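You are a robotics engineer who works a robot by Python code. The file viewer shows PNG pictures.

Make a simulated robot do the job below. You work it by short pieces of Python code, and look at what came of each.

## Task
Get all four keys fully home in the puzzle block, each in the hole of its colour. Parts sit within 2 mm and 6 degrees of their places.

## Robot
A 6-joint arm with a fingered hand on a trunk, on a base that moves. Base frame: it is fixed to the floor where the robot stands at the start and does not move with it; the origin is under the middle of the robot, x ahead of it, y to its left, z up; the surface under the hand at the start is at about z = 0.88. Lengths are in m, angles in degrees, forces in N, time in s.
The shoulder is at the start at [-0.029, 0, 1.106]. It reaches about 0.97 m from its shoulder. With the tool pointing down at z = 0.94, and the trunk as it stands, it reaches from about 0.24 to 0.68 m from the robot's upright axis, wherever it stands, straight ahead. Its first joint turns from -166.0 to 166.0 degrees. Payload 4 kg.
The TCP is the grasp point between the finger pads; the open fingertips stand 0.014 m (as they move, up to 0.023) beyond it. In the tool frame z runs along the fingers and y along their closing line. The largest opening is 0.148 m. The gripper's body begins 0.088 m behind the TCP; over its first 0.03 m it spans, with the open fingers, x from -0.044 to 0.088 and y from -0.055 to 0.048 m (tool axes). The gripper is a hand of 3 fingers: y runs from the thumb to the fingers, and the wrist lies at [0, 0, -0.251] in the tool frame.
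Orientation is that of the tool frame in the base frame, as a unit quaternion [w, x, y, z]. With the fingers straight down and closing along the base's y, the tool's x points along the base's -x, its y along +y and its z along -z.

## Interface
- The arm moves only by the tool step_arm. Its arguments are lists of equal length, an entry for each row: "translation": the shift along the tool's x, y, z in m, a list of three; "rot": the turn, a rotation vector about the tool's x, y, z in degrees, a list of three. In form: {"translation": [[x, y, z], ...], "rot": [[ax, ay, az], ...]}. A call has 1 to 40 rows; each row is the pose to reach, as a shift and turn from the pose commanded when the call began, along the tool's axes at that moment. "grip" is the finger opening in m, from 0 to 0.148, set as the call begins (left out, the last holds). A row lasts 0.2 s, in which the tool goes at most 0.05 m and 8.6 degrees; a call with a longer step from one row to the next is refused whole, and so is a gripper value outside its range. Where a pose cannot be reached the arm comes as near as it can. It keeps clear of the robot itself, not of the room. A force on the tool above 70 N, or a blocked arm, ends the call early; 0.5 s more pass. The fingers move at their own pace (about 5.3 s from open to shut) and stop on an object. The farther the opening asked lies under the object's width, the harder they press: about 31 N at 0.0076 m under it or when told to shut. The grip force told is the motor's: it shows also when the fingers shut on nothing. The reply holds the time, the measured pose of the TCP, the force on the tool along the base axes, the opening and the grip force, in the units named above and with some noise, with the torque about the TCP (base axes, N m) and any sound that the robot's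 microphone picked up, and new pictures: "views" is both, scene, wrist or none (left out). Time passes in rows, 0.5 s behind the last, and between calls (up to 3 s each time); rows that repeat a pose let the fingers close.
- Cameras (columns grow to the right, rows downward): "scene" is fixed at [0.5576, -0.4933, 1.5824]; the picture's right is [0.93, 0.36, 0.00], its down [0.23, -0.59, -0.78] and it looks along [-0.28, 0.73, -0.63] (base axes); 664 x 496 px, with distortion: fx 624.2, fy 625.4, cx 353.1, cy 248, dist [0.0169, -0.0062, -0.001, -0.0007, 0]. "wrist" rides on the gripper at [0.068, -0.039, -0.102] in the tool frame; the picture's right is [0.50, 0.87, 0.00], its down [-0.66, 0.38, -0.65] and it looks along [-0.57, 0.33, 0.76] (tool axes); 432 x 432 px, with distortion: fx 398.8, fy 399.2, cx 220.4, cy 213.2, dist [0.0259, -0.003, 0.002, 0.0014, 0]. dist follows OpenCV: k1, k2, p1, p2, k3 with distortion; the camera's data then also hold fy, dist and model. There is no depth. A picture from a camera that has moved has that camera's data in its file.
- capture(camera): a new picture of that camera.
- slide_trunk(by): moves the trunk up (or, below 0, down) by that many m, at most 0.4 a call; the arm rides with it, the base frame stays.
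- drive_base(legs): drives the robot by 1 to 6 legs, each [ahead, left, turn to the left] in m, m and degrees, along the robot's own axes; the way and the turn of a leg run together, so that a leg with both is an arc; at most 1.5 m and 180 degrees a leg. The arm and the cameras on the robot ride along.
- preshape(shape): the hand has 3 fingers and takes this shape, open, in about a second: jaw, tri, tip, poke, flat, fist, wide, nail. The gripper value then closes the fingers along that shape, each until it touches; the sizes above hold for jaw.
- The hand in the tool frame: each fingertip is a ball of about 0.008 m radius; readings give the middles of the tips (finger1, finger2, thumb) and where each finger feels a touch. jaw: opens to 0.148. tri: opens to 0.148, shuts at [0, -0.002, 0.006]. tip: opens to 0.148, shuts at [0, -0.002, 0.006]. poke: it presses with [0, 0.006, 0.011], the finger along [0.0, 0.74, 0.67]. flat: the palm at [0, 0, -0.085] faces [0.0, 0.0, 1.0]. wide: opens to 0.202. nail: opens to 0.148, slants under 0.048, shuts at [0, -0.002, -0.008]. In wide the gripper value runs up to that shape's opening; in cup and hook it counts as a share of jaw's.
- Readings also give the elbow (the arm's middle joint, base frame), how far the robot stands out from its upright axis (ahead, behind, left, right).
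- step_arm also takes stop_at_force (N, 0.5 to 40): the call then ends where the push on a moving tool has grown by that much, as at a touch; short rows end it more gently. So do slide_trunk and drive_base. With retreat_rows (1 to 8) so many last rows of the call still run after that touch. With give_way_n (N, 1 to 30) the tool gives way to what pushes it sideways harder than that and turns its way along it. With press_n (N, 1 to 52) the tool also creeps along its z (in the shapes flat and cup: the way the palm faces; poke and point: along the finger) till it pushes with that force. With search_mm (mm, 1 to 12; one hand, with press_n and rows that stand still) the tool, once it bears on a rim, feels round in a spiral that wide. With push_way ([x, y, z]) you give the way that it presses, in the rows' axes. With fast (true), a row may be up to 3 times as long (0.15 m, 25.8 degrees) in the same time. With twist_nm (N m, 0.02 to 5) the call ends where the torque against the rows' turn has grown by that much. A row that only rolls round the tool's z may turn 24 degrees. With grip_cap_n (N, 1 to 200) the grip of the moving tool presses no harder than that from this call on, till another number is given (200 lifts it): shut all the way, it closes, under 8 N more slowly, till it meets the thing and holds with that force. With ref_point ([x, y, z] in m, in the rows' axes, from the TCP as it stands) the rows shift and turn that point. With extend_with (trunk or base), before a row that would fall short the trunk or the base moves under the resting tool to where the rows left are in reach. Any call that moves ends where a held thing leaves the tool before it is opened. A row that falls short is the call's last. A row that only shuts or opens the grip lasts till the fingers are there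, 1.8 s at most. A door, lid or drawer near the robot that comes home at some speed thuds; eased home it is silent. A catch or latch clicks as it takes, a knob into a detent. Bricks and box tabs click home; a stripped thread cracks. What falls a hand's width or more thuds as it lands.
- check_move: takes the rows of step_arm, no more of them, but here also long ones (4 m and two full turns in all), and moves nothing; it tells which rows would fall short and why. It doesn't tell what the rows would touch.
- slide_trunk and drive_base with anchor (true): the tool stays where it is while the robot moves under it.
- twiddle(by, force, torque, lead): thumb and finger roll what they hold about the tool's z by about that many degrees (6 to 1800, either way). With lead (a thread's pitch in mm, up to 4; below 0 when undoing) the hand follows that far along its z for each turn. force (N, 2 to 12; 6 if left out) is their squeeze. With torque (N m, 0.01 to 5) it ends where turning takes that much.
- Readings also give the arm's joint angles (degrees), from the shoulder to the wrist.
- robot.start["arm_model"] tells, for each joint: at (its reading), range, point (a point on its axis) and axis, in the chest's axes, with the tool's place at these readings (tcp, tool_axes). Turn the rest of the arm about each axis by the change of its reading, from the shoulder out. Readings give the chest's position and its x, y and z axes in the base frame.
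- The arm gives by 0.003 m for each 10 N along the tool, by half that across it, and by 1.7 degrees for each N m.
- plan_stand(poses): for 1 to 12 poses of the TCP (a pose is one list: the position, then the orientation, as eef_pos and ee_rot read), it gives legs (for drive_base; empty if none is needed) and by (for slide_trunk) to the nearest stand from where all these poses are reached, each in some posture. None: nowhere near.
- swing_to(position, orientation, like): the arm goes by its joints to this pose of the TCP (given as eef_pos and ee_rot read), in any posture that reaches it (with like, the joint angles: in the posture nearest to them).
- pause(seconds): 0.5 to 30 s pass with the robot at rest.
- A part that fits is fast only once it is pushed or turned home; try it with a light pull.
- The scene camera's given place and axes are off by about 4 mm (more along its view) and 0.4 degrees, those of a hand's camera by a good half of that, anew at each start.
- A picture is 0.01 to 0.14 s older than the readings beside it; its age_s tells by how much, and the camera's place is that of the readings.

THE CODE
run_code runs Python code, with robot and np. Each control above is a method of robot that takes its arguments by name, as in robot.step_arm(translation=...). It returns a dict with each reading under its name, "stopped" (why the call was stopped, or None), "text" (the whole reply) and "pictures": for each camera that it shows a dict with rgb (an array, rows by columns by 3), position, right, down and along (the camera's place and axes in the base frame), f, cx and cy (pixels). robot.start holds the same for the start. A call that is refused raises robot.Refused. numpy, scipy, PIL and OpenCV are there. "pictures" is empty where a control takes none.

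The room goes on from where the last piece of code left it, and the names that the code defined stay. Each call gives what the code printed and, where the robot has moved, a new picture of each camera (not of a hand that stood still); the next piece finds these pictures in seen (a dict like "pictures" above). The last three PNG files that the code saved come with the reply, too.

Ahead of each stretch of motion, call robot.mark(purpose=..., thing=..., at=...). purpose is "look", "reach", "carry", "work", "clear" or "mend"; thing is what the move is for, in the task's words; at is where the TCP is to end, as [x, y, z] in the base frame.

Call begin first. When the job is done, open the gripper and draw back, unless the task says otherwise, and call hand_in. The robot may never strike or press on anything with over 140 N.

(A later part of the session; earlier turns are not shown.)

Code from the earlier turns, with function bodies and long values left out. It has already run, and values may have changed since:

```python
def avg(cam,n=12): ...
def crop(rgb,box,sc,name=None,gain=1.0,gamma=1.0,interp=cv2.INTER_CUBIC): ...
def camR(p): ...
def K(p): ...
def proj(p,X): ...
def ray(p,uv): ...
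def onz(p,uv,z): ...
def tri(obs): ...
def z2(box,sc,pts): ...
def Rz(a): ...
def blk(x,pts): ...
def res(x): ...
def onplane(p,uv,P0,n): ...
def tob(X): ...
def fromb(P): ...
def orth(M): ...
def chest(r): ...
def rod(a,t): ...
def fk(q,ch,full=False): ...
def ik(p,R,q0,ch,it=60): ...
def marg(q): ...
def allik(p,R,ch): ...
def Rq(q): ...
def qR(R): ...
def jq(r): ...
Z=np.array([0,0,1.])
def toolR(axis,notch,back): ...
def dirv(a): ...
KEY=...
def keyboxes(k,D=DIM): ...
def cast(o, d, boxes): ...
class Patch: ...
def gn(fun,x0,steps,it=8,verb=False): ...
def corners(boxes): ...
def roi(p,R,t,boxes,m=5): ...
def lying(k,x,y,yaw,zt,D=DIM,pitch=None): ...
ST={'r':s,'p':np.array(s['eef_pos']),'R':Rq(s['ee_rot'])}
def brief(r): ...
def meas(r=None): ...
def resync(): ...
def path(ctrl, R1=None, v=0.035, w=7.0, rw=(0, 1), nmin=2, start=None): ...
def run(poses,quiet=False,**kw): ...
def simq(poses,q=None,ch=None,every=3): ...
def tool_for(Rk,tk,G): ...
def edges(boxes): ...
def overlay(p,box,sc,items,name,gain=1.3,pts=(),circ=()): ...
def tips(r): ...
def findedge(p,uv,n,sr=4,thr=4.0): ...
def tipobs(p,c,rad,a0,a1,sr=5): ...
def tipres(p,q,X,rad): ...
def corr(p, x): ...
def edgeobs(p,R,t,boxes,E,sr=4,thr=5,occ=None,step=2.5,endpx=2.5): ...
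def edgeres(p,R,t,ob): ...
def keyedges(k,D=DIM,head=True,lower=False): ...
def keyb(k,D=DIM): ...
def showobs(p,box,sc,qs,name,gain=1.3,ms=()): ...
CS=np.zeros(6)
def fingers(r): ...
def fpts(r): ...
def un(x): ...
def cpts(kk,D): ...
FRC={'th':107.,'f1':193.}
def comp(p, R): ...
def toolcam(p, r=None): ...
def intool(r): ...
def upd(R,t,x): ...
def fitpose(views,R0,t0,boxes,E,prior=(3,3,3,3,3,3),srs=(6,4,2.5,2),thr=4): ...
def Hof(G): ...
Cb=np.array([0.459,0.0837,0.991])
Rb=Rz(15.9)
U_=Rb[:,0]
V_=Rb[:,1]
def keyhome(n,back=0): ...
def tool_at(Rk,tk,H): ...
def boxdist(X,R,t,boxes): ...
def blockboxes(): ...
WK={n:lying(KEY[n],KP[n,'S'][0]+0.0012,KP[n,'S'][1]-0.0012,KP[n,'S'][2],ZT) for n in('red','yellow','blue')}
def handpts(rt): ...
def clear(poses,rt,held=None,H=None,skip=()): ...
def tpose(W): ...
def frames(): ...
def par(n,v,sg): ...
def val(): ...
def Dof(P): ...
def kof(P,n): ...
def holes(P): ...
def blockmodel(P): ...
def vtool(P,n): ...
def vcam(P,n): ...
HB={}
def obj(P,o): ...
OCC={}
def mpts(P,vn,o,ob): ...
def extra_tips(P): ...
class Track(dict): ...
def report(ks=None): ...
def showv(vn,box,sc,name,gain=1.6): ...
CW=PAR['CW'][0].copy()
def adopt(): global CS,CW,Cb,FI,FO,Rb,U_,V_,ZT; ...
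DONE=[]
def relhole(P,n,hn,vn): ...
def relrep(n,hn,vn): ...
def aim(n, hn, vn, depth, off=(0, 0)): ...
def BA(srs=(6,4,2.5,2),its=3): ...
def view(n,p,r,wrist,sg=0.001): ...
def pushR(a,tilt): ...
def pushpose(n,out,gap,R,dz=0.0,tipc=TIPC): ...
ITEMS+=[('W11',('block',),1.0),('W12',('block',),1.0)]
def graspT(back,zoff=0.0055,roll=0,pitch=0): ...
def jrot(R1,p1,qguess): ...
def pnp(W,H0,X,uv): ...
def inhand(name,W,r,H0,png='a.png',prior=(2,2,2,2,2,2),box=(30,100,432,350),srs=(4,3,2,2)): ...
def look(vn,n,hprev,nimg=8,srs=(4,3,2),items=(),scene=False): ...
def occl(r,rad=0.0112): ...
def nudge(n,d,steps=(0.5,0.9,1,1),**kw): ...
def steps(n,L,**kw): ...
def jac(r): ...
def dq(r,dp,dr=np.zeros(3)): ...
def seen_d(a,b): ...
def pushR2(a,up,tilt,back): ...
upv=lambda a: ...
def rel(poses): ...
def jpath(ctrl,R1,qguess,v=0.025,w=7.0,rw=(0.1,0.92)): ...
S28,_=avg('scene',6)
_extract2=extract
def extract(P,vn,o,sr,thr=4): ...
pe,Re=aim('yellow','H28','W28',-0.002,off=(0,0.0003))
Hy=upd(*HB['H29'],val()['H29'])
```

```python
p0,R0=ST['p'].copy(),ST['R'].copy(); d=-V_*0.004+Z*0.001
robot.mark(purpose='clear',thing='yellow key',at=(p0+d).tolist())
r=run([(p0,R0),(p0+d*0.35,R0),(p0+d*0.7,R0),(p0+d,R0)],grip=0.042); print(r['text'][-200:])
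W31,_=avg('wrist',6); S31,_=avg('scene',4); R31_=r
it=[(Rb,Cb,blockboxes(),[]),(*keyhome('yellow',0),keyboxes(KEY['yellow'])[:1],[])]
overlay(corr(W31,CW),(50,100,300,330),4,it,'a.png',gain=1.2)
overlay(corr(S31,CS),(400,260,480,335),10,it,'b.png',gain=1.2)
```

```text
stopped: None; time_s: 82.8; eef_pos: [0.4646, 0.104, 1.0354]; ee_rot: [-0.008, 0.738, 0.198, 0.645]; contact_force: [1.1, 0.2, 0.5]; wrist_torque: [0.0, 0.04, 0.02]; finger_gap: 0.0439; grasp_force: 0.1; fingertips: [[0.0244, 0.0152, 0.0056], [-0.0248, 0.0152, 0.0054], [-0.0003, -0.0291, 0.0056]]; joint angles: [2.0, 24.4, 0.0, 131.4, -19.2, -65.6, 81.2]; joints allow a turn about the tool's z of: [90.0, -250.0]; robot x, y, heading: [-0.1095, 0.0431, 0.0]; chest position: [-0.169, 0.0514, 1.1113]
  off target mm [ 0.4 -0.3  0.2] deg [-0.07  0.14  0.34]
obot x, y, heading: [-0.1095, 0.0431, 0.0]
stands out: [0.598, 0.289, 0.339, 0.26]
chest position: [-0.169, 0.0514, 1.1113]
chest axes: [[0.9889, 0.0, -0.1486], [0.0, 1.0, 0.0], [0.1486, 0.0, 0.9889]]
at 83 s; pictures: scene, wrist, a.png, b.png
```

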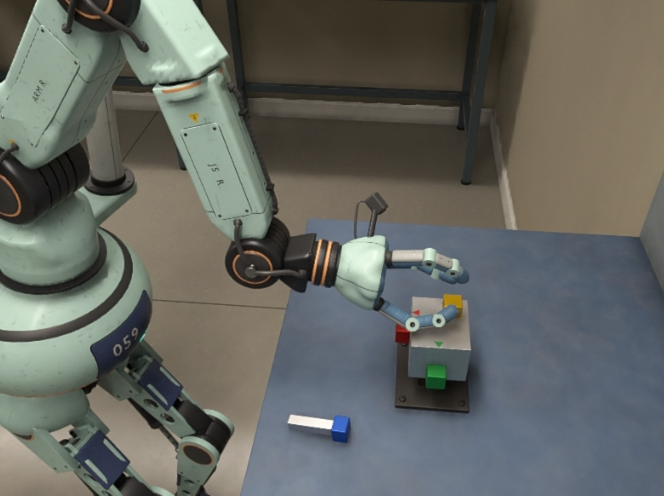

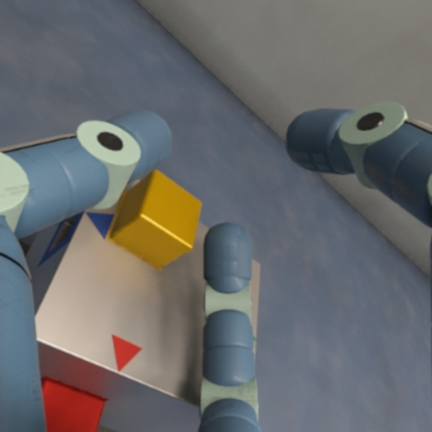

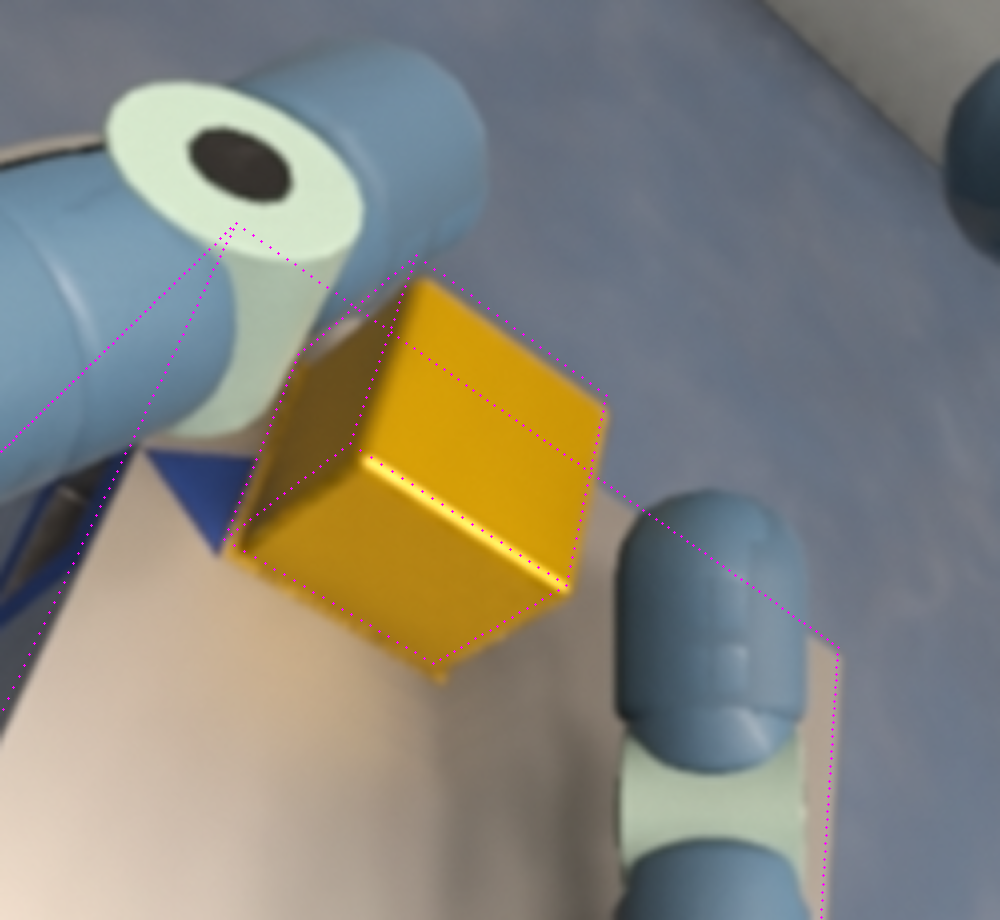

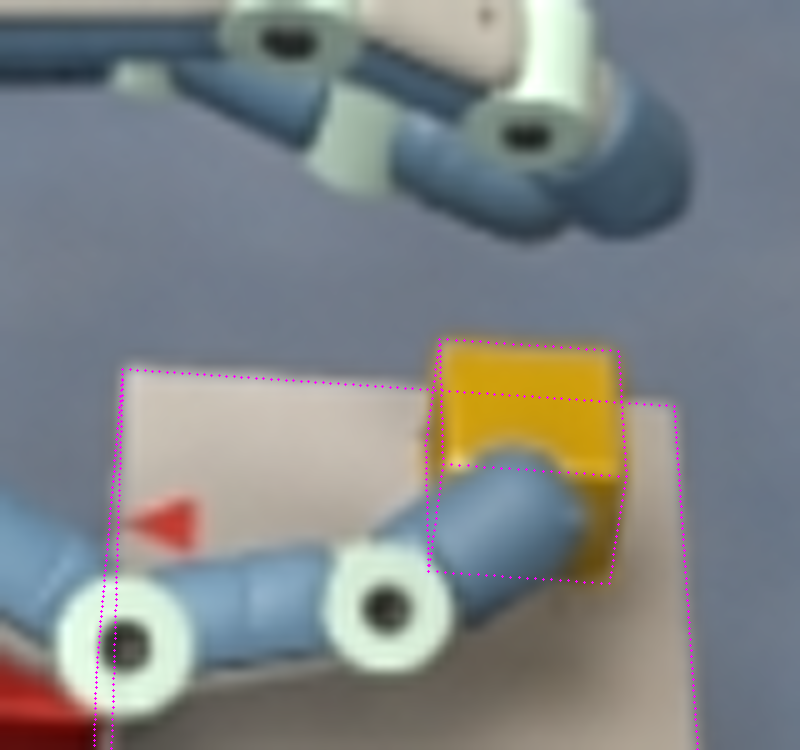

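```python
DONE.append('yellow')
_obj=obj
def obj(P,o):
    if o[0]!='home': return _obj(P,o)
    n=o[1]; Rb=Rz(P['B'][3]); U,V=Rb[:,0],Rb[:,1]
    a,no={'green':(V,Z),'red':(U,V),'yellow':(-Z,-U),'blue':(-V,Z)}[n]; Rh=np.c_[a,np.cross(no,a),no]; th=Rb@holes(P)[n]+P['B'][:3]
    R,t=upd(Rh,th,P[o[2]]); bx=keyb(kof(P,n),Dof(P))[:1]; return R,t,bx,np.array(edges(bx))
view('W31',W31,R31_,True); OCC['W31']=[(*keyhome('red',0),keyboxes(KEY['red'])[:1])]
for n in('y1','r1'): par(n,np.zeros(6),[3,.5,.5,2,.7,.7])
ITEMS+=[('W31',('block',),1.0),('W31',('home','yellow','y1'),1.0),('W24',('home','red','r1'),1.0)]; BA((5,3,2)); adopt(); report(['y1','r1','vW31','lblue'])
ST['p'],ST['R']=vtool(val(),'W31')
FRC['f1']=193.; Gb=graspT('f1',0.0058); pg,Rg=tool_for(*WK['blue'],Gb); ph=pg+Z*0.04
PP=jpath([ST['p']+Z*0.055-U_*0.02,fromb([-0.10,-0.06,0.09])[0],ph+Z*0.06,ph],Rg,[13,28,104,6,36,51],v=0.028,w=7.5,rw=(0.05,0.92))
print(len(PP)); simq(PP,every=2); clear(PP,0.029); clear(PP[2:],0.029); ck=robot.check_move(**rel(PP))['text']; print(ck)
```

```text
[('W31', ('block',), 35, 0.09), ('W31', ('home', 'yellow'), 41, 0.06)]
y1 [-0.3855  0.1014  0.0878  0.1163 -0.0056  0.0899] +- [0.6829 0.3062 0.4054 0.8562 0.6209 0.5891]
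r1 [0. 0. 0. 0. 0. 0.] +- [3.  0.5 0.5 2.  0.7 0.7]
vW31 [ 0.0007  0.0009  0.0001  0.0065 -0.0037 -0.0054] +- [0.0005 0.0003 0.0008 0.0596 0.0595 0.0587]
lblue [   0.364    -0.0539 -171.3706] +- [0.0006 0.0006 0.8255]
joints [  2.  25. 131. -19. -66.  81.] [ 13.  24. 103.   6.  41.  52.] 3.872202306660969e-06
16
0 [0.461 0.103 1.043] [  2.  23. 132. -19. -66.  81.] dq 1 e 0.0
2 [0.44  0.085 1.073] [  3.  14. 136. -17. -55.  78.] dq 8 e 0.0
4 [0.417 0.052 1.077] [  3.   5. 136. -12. -35.  73.] dq 10 e 0.0
6 [0.399 0.02  1.066] [  4.   1. 133.  -8. -16.  67.] dq 10 e 0.0
8 [ 0.386 -0.008  1.048] [  6.   2. 127.  -3.   3.  62.] dq 9 e 0.0
10 [ 0.377 -0.03   1.022] [  9.   7. 118.   1.  20.  57.] dq 8 e 0.0
12 [ 0.373 -0.047  0.987] [ 12.  15. 109.   4.  35.  53.] dq 7 e 0.0
14 [ 0.371 -0.054  0.947] [ 13.  22. 103.   6.  41.  52.] dq 2 e 0.0
15 [ 0.371 -0.054  0.938] [ 13.  24. 103.   6.  41.  52.] dq 1 e 0.0
margin 10.343050776313305
clearance mm,row,pt {'hand-block': (12.5, 0, 58), 'hand-red': (41.9, 0, 57), 'hand-yellow': (9.6, 0, 37), 'hand-green': (52.5, 0, 49), 'hand-blue': (23.0, 15, 36), 'hand-table': (42.5, 15, 36)}
clearance mm,row,pt {'hand-block': (49.0, 0, 48), 'hand-yellow': (47.7, 0, 36), 'hand-blue': (23.0, 13, 36), 'hand-table': (42.5, 13, 36)}
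every row is in reach
fingertips at the last pose, as now bent (base frame): [[0.399, -0.059, 0.934], [0.353, -0.078, 0.93], [0.36, -0.028, 0.932]]
at 83 s; pictures: scene, wrist
```

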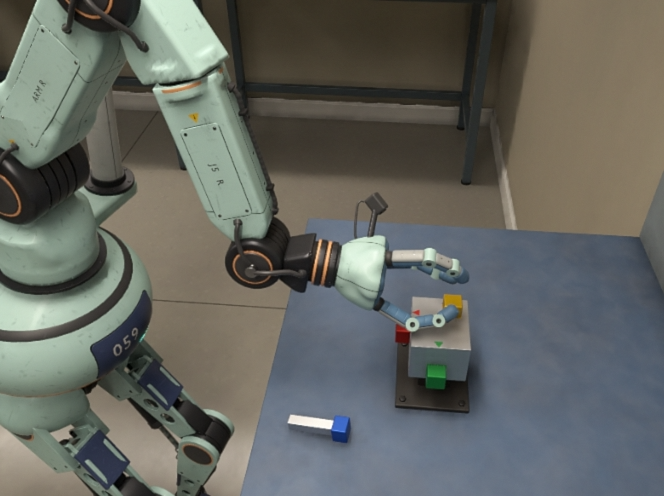

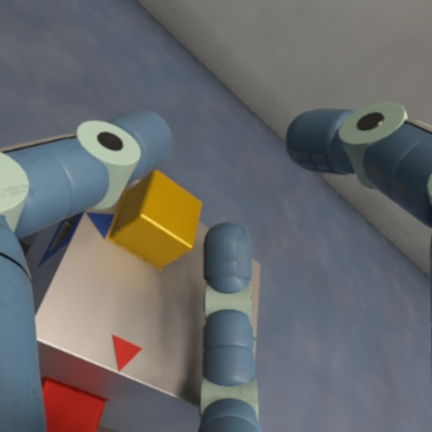

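```python
robot.mark(purpose='reach',thing='blue key',at=pg.tolist())
r=run(PP)
W32,_=avg('wrist',8); R32_=r
view('W32',W32,r,True); ITEMS.append(('W32',('lie','blue'),1)); BA((7,4,3,2)); adopt(); report(['lblue','kblue','vW32','ZT'])
showv('W32',(60,20,320,260),4,'a.png',1.2)
```

```text
stopped: None; time_s: 86.5; eef_pos: [0.3698, -0.0566, 0.9389]; ee_rot: [0.001, 0.981, 0.188, 0.043]; contact_force: [-0.5, 0.6, -0.4]; wrist_torque: [-0.02, 0.05, -0.01]; finger_gap: 0.0439; grasp_force: 0.0; fingertips: [[0.0244, 0.0152, 0.0056], [-0.0248, 0.0152, 0.0054], [-0.0003, -0.0291, 0.0056]]; joint angles: [13.0, 23.2, 0.0, 103.5, 5.9, 40.5, 51.1]; joints allow a turn about the tool's z of: [120.0, -220.0]; robot x, y, heading: [-0.1095, 0.0431, 0.0]; chest position: [-0.1691, 0.0514, 1.1113]
  off target mm [-1.3 -2.6  1.3] deg [ 0.09 -0.13  0.07]
[('W31', ('home', 'yellow'), 41, 0.06), ('W32', ('lie', 'blue'), 138, 0.17)]
lblue [   0.3642   -0.0541 -171.7081] +- [0.0005 0.0005 0.1599]
kblue [0.0601 0.     0.    ] +- [0.0003 0.0015 0.0015]
vW32 [-0.0002  0.0001  0.0003  0.0002  0.0057  0.0014] +- [0.0006 0.0006 0.0005 0.0597 0.0595 0.0598]
ZT [0.8793] +- [0.0004]
at 87 s; pictures: scene, wrist, a.png
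```

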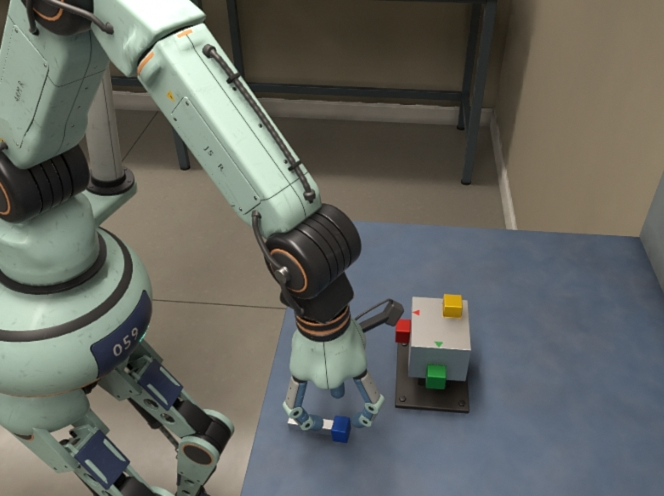

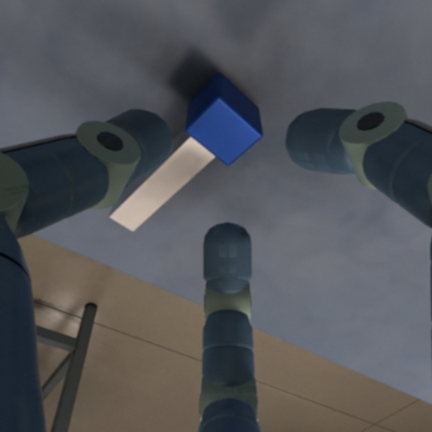

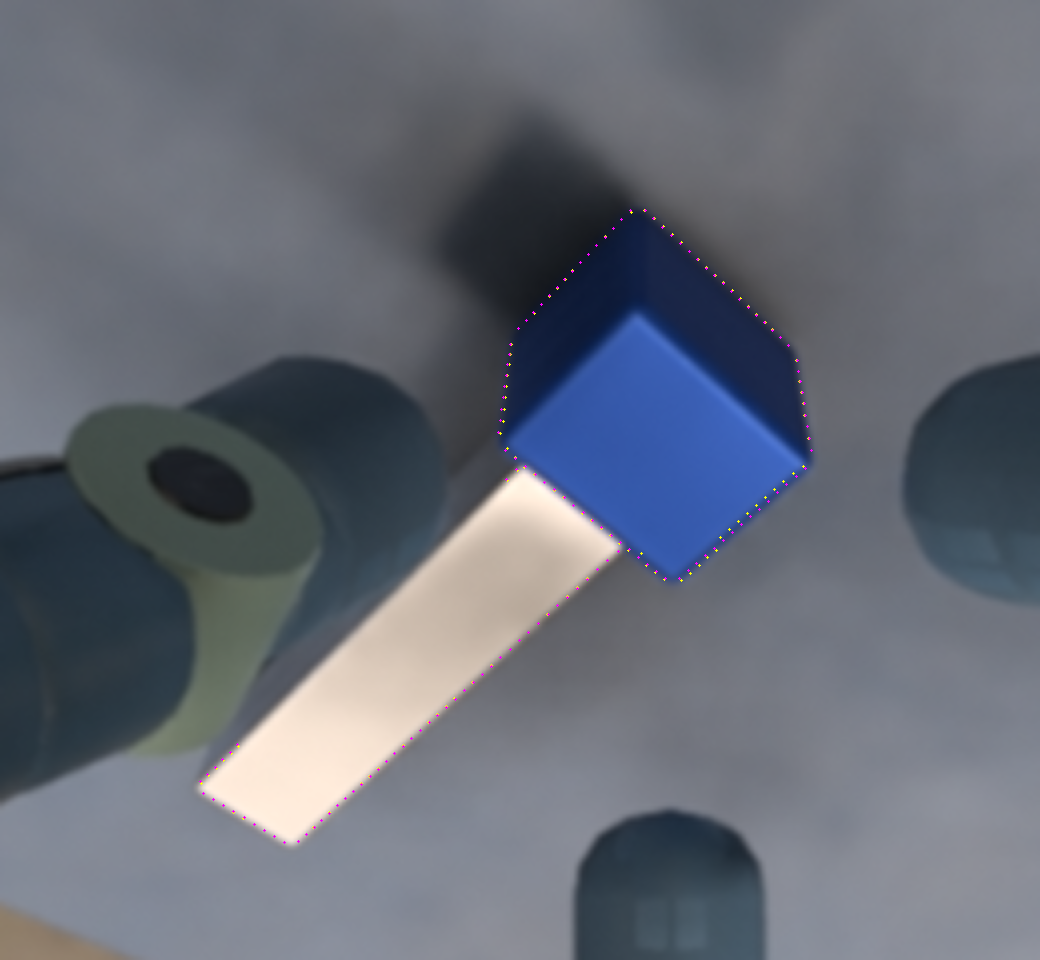

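```python
ST['p'],ST['R']=vtool(val(),'W32'); pg,Rg=tool_for(*WK['blue'],Gb)
clear([(pg,Rg)],0.029); S32,_=avg('scene',4)
Pts,rad=handpts(0.029); print(tob(Rg@Pts[114]+pg))
overlay(corr(S32,CS),(280,280,480,450),5,[(Rb,Cb,blockboxes(),[])],'b.png',gain=1.3,circ=[(ST['R']@Pts[114]+ST['p'],0.02)])
p_,R_=vtool(val(),'W28'); overlay(corr(S28,CS),(330,150,430,240),8,[],'a.png',gain=1.3,circ=[(R_@Pts[114]+p_,0.02)])
```

```text
clearance mm,row,pt {'hand-block': (17.0, 0, 114), 'hand-red': (58.7, 0, 114), 'hand-blue': (6.1, 0, 36), 'hand-green': (54.6, 0, 114), 'hand-table': (2.5, 0, 36)}
[-0.0608 -0.0566  0.0263]
at 87 s; pictures: b.png, a.png
```

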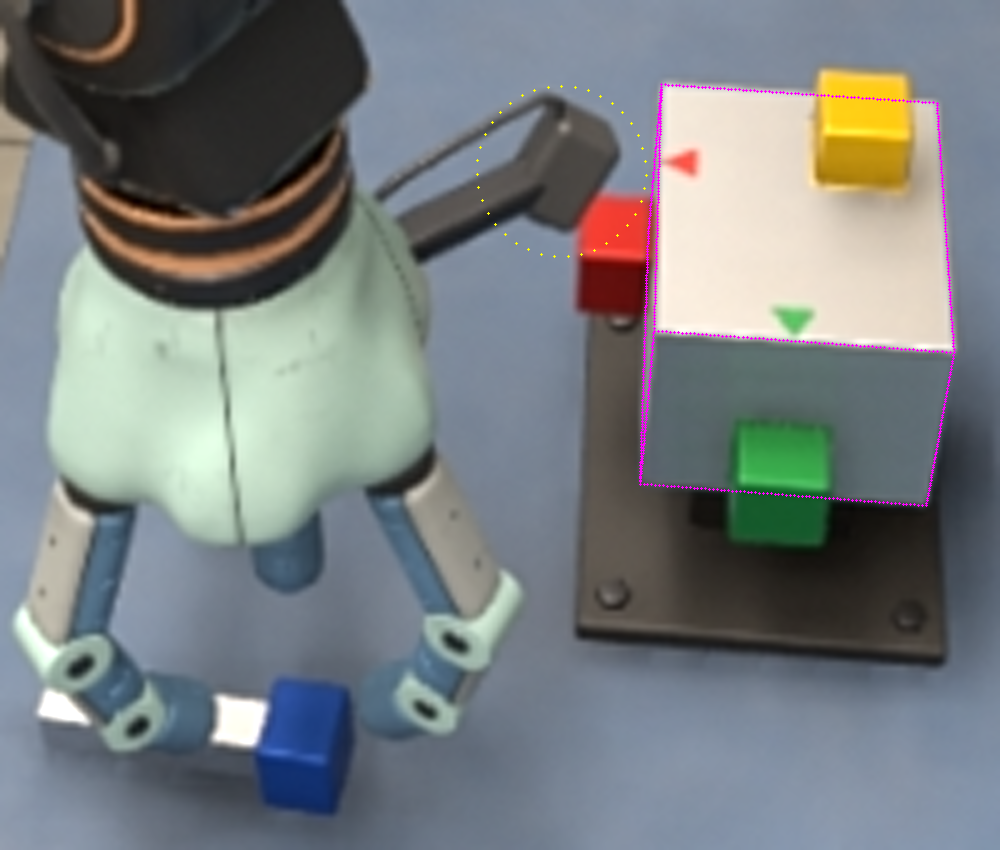

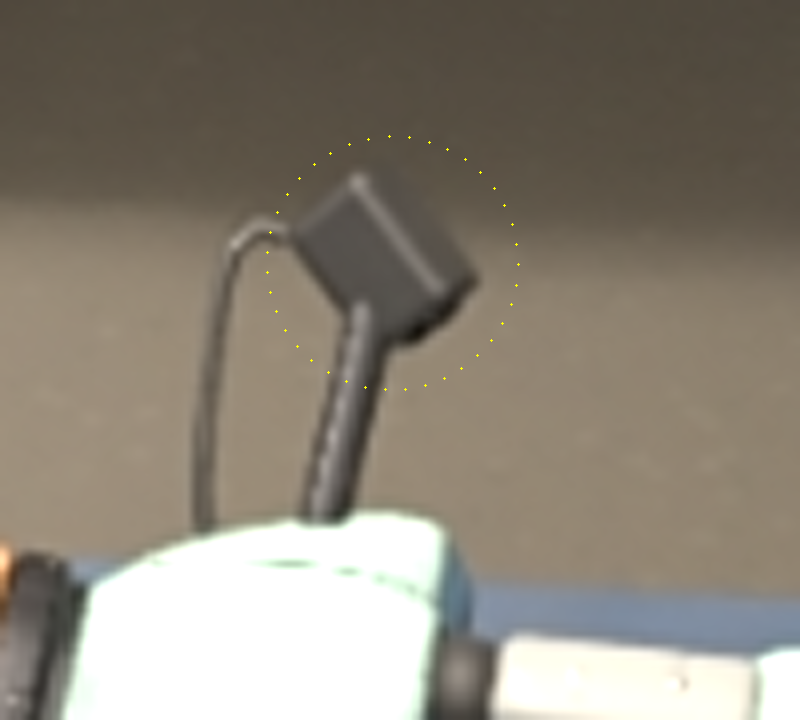

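```python
robot.mark(purpose='reach',thing='blue key',at=pg.tolist())
r=run(path([pg+[0,0,0.02],pg],Rg,v=0.012))
W33,_=avg('wrist',4); R33_=r; view('W33',W33,r,True); ITEMS.append(('W33',('lie','blue'),1)); BA((6,3,2)); adopt(); report(['lblue','kblue','vW33'])
pg,Rg=tool_for(*WK['blue'],Gb); err=pg-vtool(val(),'W33')[0]; print('err',err*1e3)
if np.linalg.norm(err)<0.003:
    r=run([(ST['p']+err*0.7,ST['R'])]*5,grip=0.0,grip_cap_n=22)
    W34,_=avg('wrist',4); R34_=r
    Hb=inhand('blue',W34,r,upd(*Hof(Gb),np.array([1.2,1.2,0.8,0,0,0])),srs=(6,4,3,2))
    ST['p'],ST['R']=tpose(W34)
    pe,Re=tool_at(*keyhome('blue',KEY['blue']['L']+0.012),Hb); eb=tob(pe); print(tob(ST['p']),eb)
    PP=path([ST['p']+Z*0.09,fromb([-0.135,0.02,0.01])[0],fromb([-0.10,0.15,0.0])[0],fromb([eb[0]-0.01,eb[1]+0.035,eb[2]])[0],pe],Re,v=0.028,rw=(0.15,0.92))
    print(len(PP)); simq(PP); clear(PP,0.018,'blue',Hb); clear(PP[2:-2],0.018,'blue',Hb); print(robot.check_move(**rel(PP))['text'])
```

```text
stopped: None; time_s: 88.1; eef_pos: [0.3729, -0.0538, 0.8979]; ee_rot: [0.002, 0.982, 0.185, 0.039]; contact_force: [-0.2, -1.0, 0.0]; wrist_torque: [0.0, -0.01, 0.03]; finger_gap: 0.0439; grasp_force: 0.2; fingertips: [[0.0244, 0.0152, 0.0056], [-0.0248, 0.0152, 0.0054], [-0.0003, -0.0291, 0.0056]]; joint angles: [12.4, 27.5, 0.0, 103.9, 5.6, 36.2, 52.1]; joints allow a turn about the tool's z of: [120.0, -220.0]; robot x, y, heading: [-0.1095, 0.0431, 0.0]; chest position: [-0.169, 0.0513, 1.1113]
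  off target mm [1.6 0.4 0.4] deg [-0.08  0.25  0.04]
[('W32', ('lie', 'blue'), 138, 0.17), ('W33', ('lie', 'blue'), 191, 0.17)]
lblue [   0.3641   -0.0542 -171.7739] +- [0.0005 0.0004 0.1092]
kblue [0.06 0.   0.  ] +- [0.0002 0.0015 0.0015]
vW33 [ 0.0004  0.0005  0.0002 -0.0084  0.0057  0.0012] +- [0.0005 0.0005 0.0004 0.0593 0.0577 0.0569]
err [-1.1736 -1.4061  0.0588]
stopped: None; time_s: 89.6; eef_pos: [0.3708, -0.0539, 0.8979]; ee_rot: [0.002, 0.982, 0.185, 0.039]; contact_force: [0.3, 0.0, 0.1]; mean force: [-0.05, -0.28, 0.21]; wrist_torque: [-0.01, -0.02, 0.0]; finger_gap: 0.0232; grasp_force: 22.0; fingertips: [[0.0165, 0.0081, 0.005], [-0.0159, 0.0089, 0.0055], [0.0005, -0.0183, 0.0051]]; touch: [[0.0113, 0.0074, 0.0054], [-0.0117, 0.0067, 0.0052], [-0.0004, -0.0126, 0.0043]]; joint angles: [12.4, 27.4, 0.0, 104.1, 5.7, 36.1, 52.0]; joints allow a turn about the tool's z of: [120.0, -220.0]; robot x, y, heading: [-0.1095, 0.0431, 0.0]; chest position: [-0.1689, 0.0514, 1.1113]
  off target mm [0.3 1.3 0.3] deg [-0.08  0.25  0.04]
in hand: change mm/deg [-0.61 -0.68  0.08 -0.71  1.11  0.43] n 243 med 0.19
[-0.1217 -0.1084 -0.0915] [ 0.0088  0.1252 -0.0091]
22
0 [ 0.372 -0.053  0.907] [ 13.  27. 104.   6.  37.  52.] dq 1 e 0.0
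3 [ 0.363 -0.028  0.972] [ 10.  19. 104.   4.  44.  56.] dq 3 e 0.0
6 [0.341 0.04  0.994] [  2.  14. 108.   2.  46.  52.] dq 3 e 0.0
9 [0.329 0.101 0.995] [ -6.  13. 110.  -1.  46.  44.] dq 3 e 0.0
12 [0.331 0.151 0.992] [-13.  15. 107.  -2.  48.  32.] dq 4 e 0.0
15 [0.35  0.192 0.988] [-17.  19. 100.  -4.  51.  17.] dq 5 e 0.0
18 [0.393 0.221 0.983] [-19.  27.  88.  -4.  56.  -0.] dq 6 e 0.0
21 [0.435 0.207 0.98 ] [-16.  32.  79.  -4.  60. -10.] dq 1 e 0.0
margin 37.36051261950283
clearance mm,row,pt {'hand-block': (22.6, 0, 114), 'hand-table': (12.5, 0, 36), 'key-table': (9.1, 0, 14), 'hand-red': (45.6, 8, 6), 'key-red': (36.3, 21, 12), 'key-block': (12.0, 21, 13), 'key-yellow': (24.1, 21, 15), 'key-green': (27.2, 21, 12), 'hand-yellow': (48.5, 21, 59)}
clearance mm,row,pt {'hand-table': (56.0, 0, 36), 'key-table': (52.7, 0, 14), 'hand-block': (45.4, 7, 13), 'hand-red': (45.6, 6, 6), 'key-red': (53.1, 6, 2), 'key-block': (32.2, 17, 15), 'key-yellow': (44.0, 17, 15), 'key-green': (45.4, 17, 14)}
every row is in reach
fingertips at the last pose, as now bent (base frame): [[0.435, 0.223, 0.976], [0.45, 0.195, 0.975], [0.419, 0.196, 0.976]]
at 90 s; pictures: scene, wrist, a.png
```

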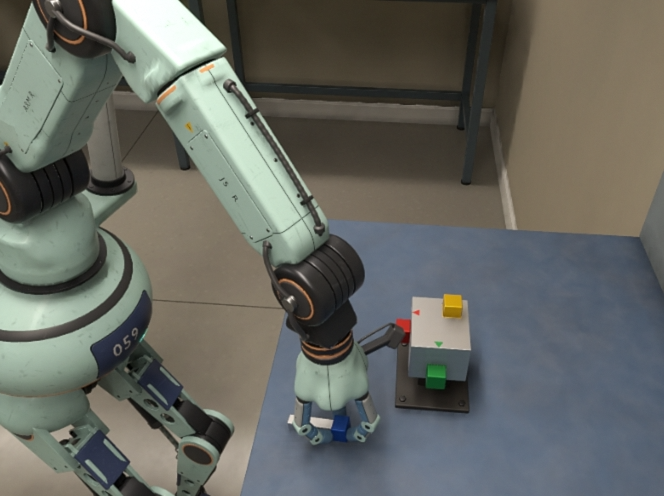

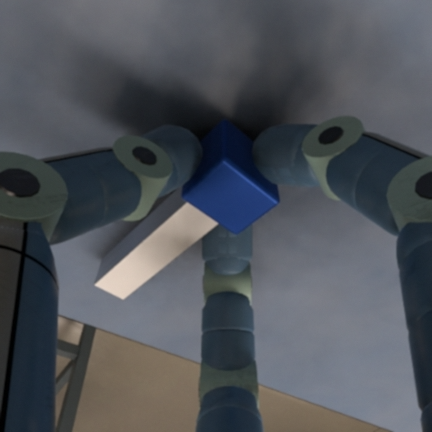

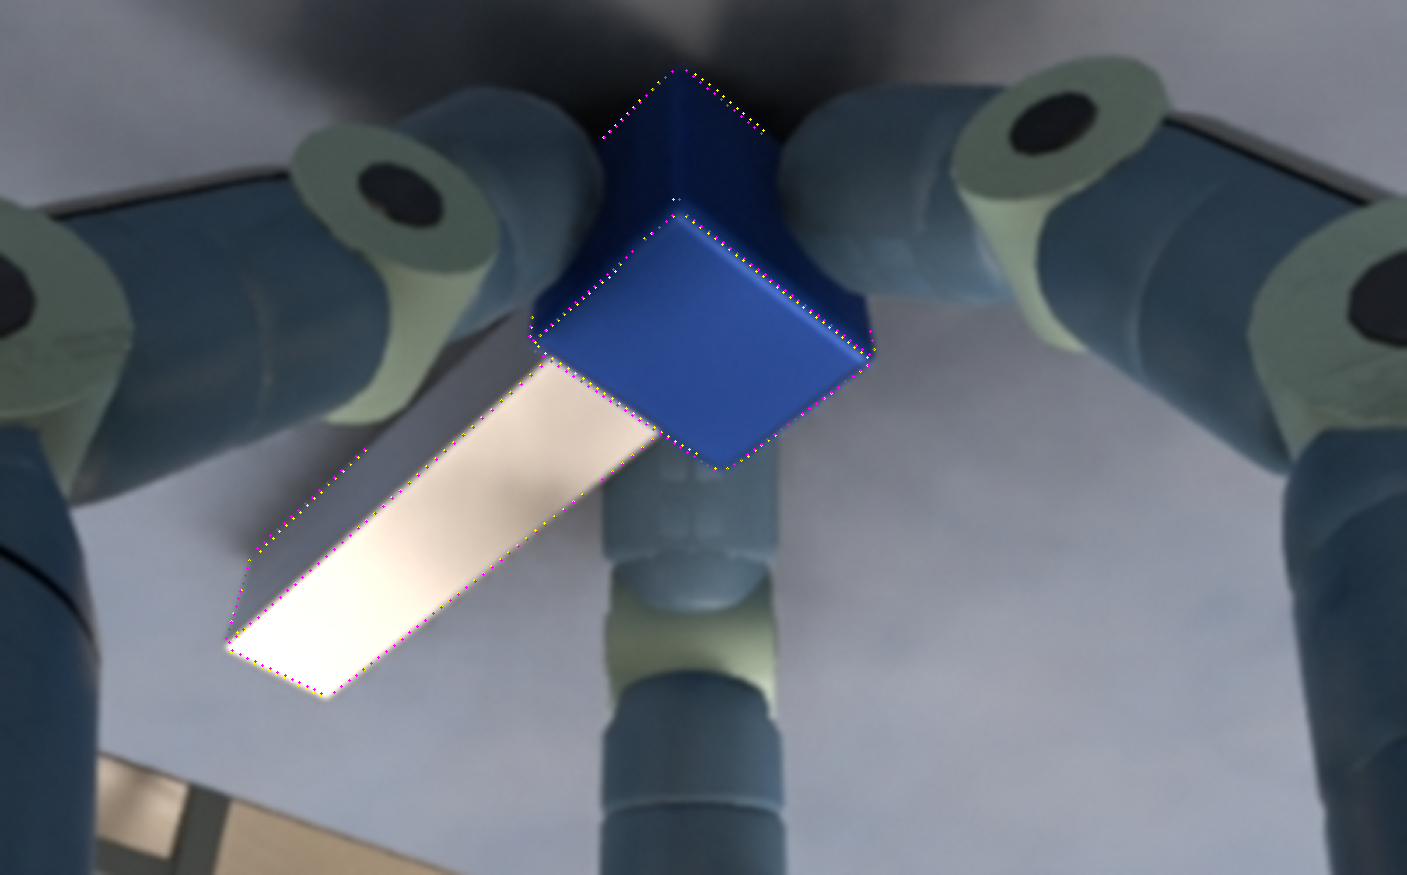

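```python
robot.mark(purpose='carry',thing='blue key',at=pe.tolist())
r=run(PP)
W35=look('W35','blue',Hb,scene=True,srs=(5,3,2,2)); report(['hb','kblue'])
showv('W35',(40,110,300,432),3.5,'a.png',1.3); showv('S35',(410,250,480,325),12,'b.png',1.2)
```

```text
stopped: None; time_s: 94.5; eef_pos: [0.4351, 0.2049, 0.981]; ee_rot: [0.012, 0.518, 0.856, 0.0]; contact_force: [-0.6, -0.5, -1.1]; wrist_torque: [0.04, 0.01, 0.01]; finger_gap: 0.0234; grasp_force: 21.9; fingertips: [[0.0149, 0.0095, 0.0049], [-0.0159, 0.0089, 0.0055], [0.0005, -0.0183, 0.0051]]; touch: [[0.01, 0.0081, 0.0052], [-0.012, 0.007, 0.0048], [-0.0009, -0.0133, 0.0051]]; joint angles: [-16.3, 31.9, 0.0, 79.2, -3.9, 59.8, -9.6]; joints allow a turn about the tool's z of: [180.0, -160.0]; robot x, y, heading: [-0.1095, 0.0431, 0.0]; chest position: [-0.169, 0.0514, 1.1113]
  off target mm [ 0.1 -2.   0.9] deg [ 0.18 -0.2  -0.54]
in hand: change mm/deg [ 0.    0.61  0.17 -0.01 -0.38 -1.  ] n 256 med 0.19
[('W35', ('block',), 126, 0.17), ('W35', ('hand', 'blue'), 176, 0.08), ('S35', ('hand', 'blue'), 30, 0.14)]
B [ 0.4603  0.084   0.9892 15.591 ] +- [0.0002 0.0002 0.0003 0.0561]
vW35 [-0.0014 -0.0011 -0.0002  0.011   0.0128 -0.007 ] +- [0.0004 0.0004 0.0003 0.0583 0.0581 0.0582]
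tip in hole frame (depth,side,notch side) mm, angles [-10.81  -1.62   0.38   0.92   0.01  -1.08] +- [0.33 0.16 0.29 0.35 0.2  0.15]
tool [  8.2251 124.1116  -8.9421]
hb [ 0.0084 -0.0138] +- [0.0001 0.0001]
kblue [0.0601 0.     0.    ] +- [0.0002 0.0015 0.0015]
at 94 s; pictures: scene, wrist, a.png, b.png
```

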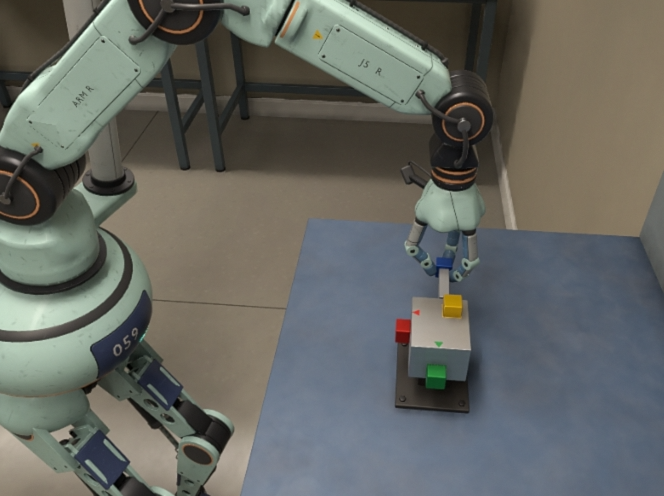

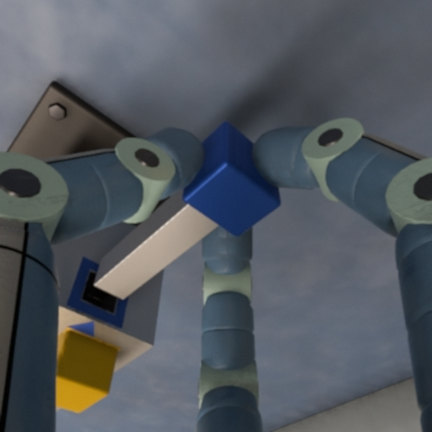

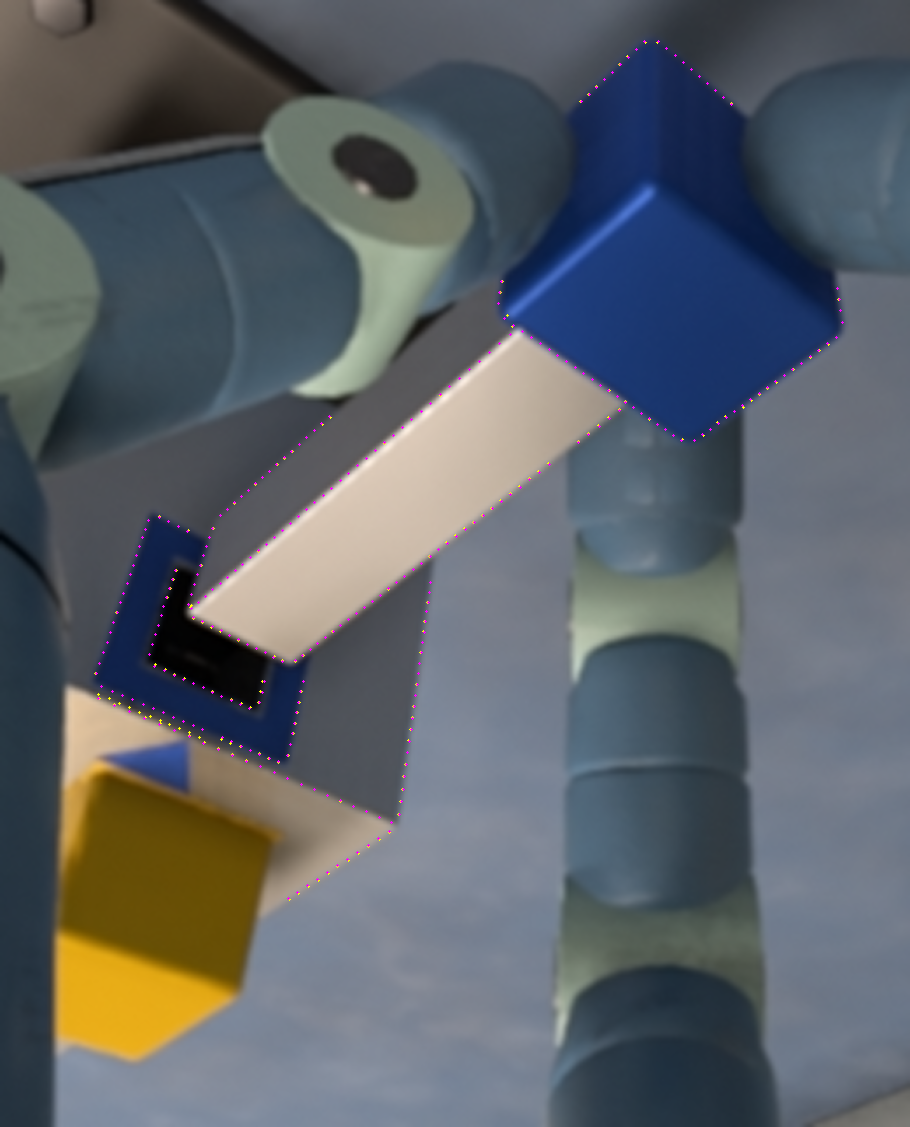

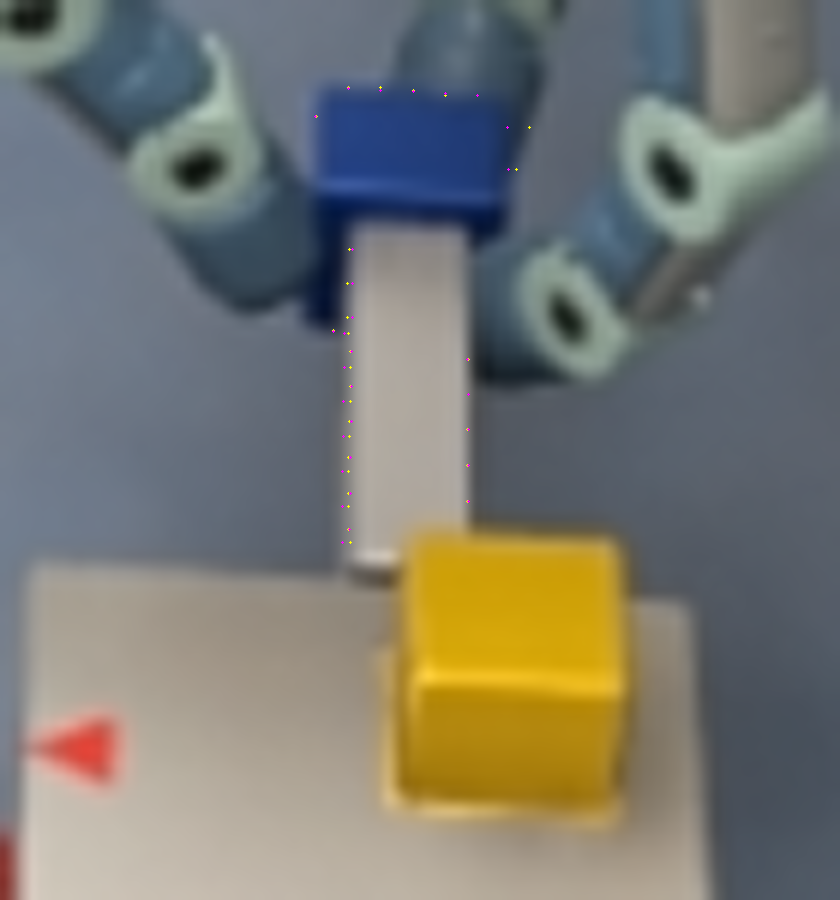

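```python
pe,Re=aim('blue','H35','W35',-0.002); print(tob(pe)*1e3)
robot.mark(purpose='carry',thing='blue key',at=pe.tolist())
r=run(path([pe+V_*0.005,pe],Re,v=0.005))
W36=look('W36','blue','H35',scene=True); showv('W36',(65,230,165,340),8,'a.png',1.5)
```

```text
[  8.6392 115.3126  -9.3419]
stopped: None; time_s: 95.8; eef_pos: [0.4365, 0.196, 0.9796]; ee_rot: [0.007, 0.508, 0.861, -0.007]; contact_force: [-0.1, 0.1, -1.1]; wrist_torque: [0.04, 0.03, 0.03]; finger_gap: 0.0234; grasp_force: 22.3; fingertips: [[0.0149, 0.0095, 0.0049], [-0.0159, 0.0089, 0.0055], [0.0005, -0.0183, 0.0051]]; touch: [[0.0101, 0.0077, 0.0054], [-0.0118, 0.0065, 0.0062], [-0.0014, -0.0135, 0.0051]]; joint angles: [-15.3, 32.6, 0.0, 77.9, -3.8, 61.3, -11.9]; joints allow a turn about the tool's z of: [180.0, -160.0]; robot x, y, heading: [-0.1095, 0.0431, 0.0]; chest position: [-0.1691, 0.0513, 1.1113]
  off target mm [-1.2 -1.4 -0.3] deg [-0.19  0.04  0.02]
in hand: change mm/deg [ 0.01  0.11 -0.15 -0.77 -0.16 -0.18] n 247 med 0.19
[('W36', ('block',), 103, 0.14), ('W36', ('hand', 'blue'), 156, 0.07), ('S36', ('hand', 'blue'), 25, 0.25)]
B [ 0.4603  0.084   0.9892 15.5897] +- [0.0002 0.0002 0.0003 0.0554]
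vW36 [-0.0003  0.0006  0.0004  0.0099  0.006   0.0076] +- [0.0003 0.0004 0.0003 0.0583 0.0579 0.058 ]
tip in hole frame (depth,side,notch side) mm, angles [-1.44 -0.18 -0.25 -0.02  0.05  0.08] +- [0.33 0.32 0.59 0.36 0.46 0.26]
tool [  8.4103 114.7091  -9.4888]
at 96 s; pictures: scene, wrist, a.png
```

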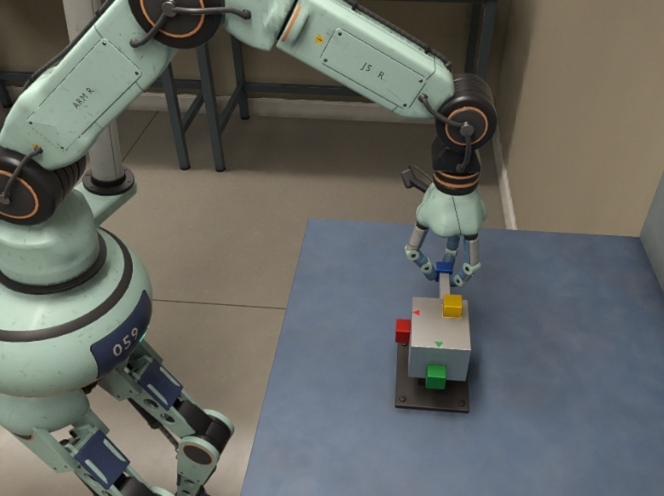

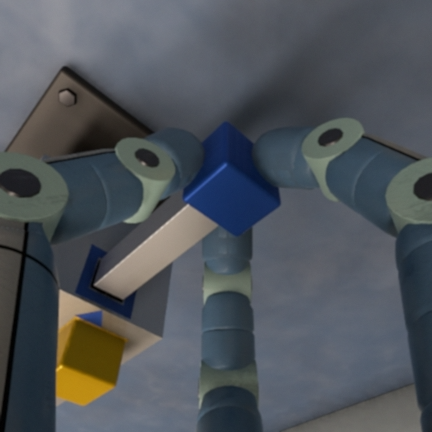

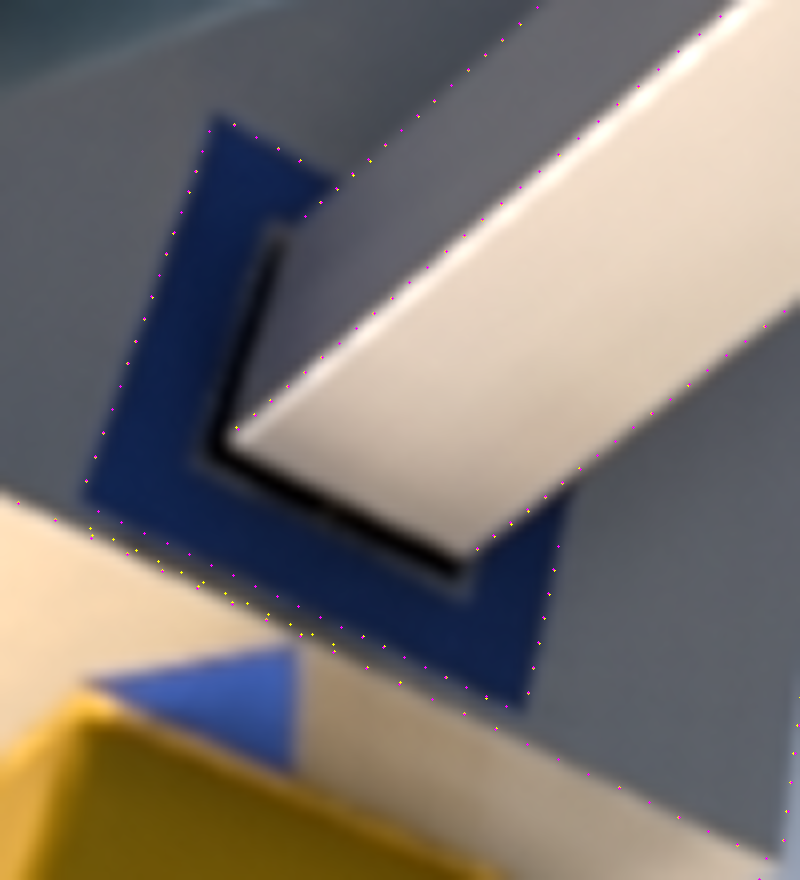

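```python
Hb=upd(*HB['H36'],val()['H36'])
for d in(0.024,0.027): clear([tool_at(*keyhome('blue',KEY['blue']['L']-d),Hb)],0.029,skip=('blue',))
r=steps('blue',[(0.6,0.1,0.1),(1.3,0.15,0.2),(2.2,0.15,0.2),(3.3,0.15,0.2),(5,0.15,0.2),(8,0.15,0.2),(12,0.15,0.2),(15.5,0.15,0.2),(18.5,0.15,0.2),(21.5,0.15,0.2),(24,0.15,0.2),(25.5,0.15,0.2)],stop_at_force=4.5)
W37=look('W37','blue','H36'); showv('W37',(60,110,300,400),4,'a.png',1.4)
```

```text
clearance mm,row,pt {'hand-block': (4.0, 0, 48), 'hand-red': (39.6, 0, 41), 'hand-yellow': (14.2, 0, 54), 'hand-green': (38.4, 0, 36)}
clearance mm,row,pt {'hand-block': (1.2, 0, 48), 'hand-red': (37.0, 0, 40), 'hand-yellow': (11.8, 0, 53), 'hand-green': (36.3, 0, 36)}
stopped: None; time_s: 98.5; eef_pos: [0.444, 0.1713, 0.9812]; ee_rot: [0.006, 0.509, 0.861, -0.007]; contact_force: [-0.9, 1.2, 0.0]; wrist_torque: [0.05, -0.02, 0.01]; finger_gap: 0.0235; grasp_force: 22.1; fingertips: [[0.0149, 0.0095, 0.0049], [-0.0159, 0.0089, 0.0055], [-0.0009, -0.0167, 0.0047]]; touch: [[0.0106, 0.0082, 0.0052], [-0.012, 0.008, 0.0049], [-0.0013, -0.0134, 0.0047]]; joint angles: [-12.7, 32.6, 0.0, 77.7, -3.3, 61.4, -14.6]; joints allow a turn about the tool's z of: [180.0, -150.0]; robot x, y, heading: [-0.1095, 0.0431, 0.0]; chest position: [-0.1689, 0.0513, 1.1113]
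  off target mm [-0.7 -1.6  1.1] deg [-0.14  0.13 -0.08]
in hand: change mm/deg [-0.26 -0.35  0.65 -1.39 -1.02 -0.84] n 195 med 0.13
[('S36', ('hand', 'blue'), 25, 0.25), ('W37', ('block',), 120, 0.2), ('W37', ('hand', 'blue'), 107, 0.07)]
B [ 0.4603  0.0839  0.9892 15.5938] +- [0.0002 0.0002 0.0003 0.0544]
vW37 [ 0.0001  0.0001  0.0005  0.0612  0.0337 -0.0137] +- [0.0003 0.0003 0.0003 0.0512 0.0544 0.0541]
tip in hole frame (depth,side,notch side) mm, angles [24.28 -0.83  1.09 -1.08 -0.68 -0.64] +- [0.34 0.63 1.04 0.55 0.7  0.46]
tool [ 8.8081 88.7483 -9.3813]
at 99 s; pictures: scene, wrist, a.png
```

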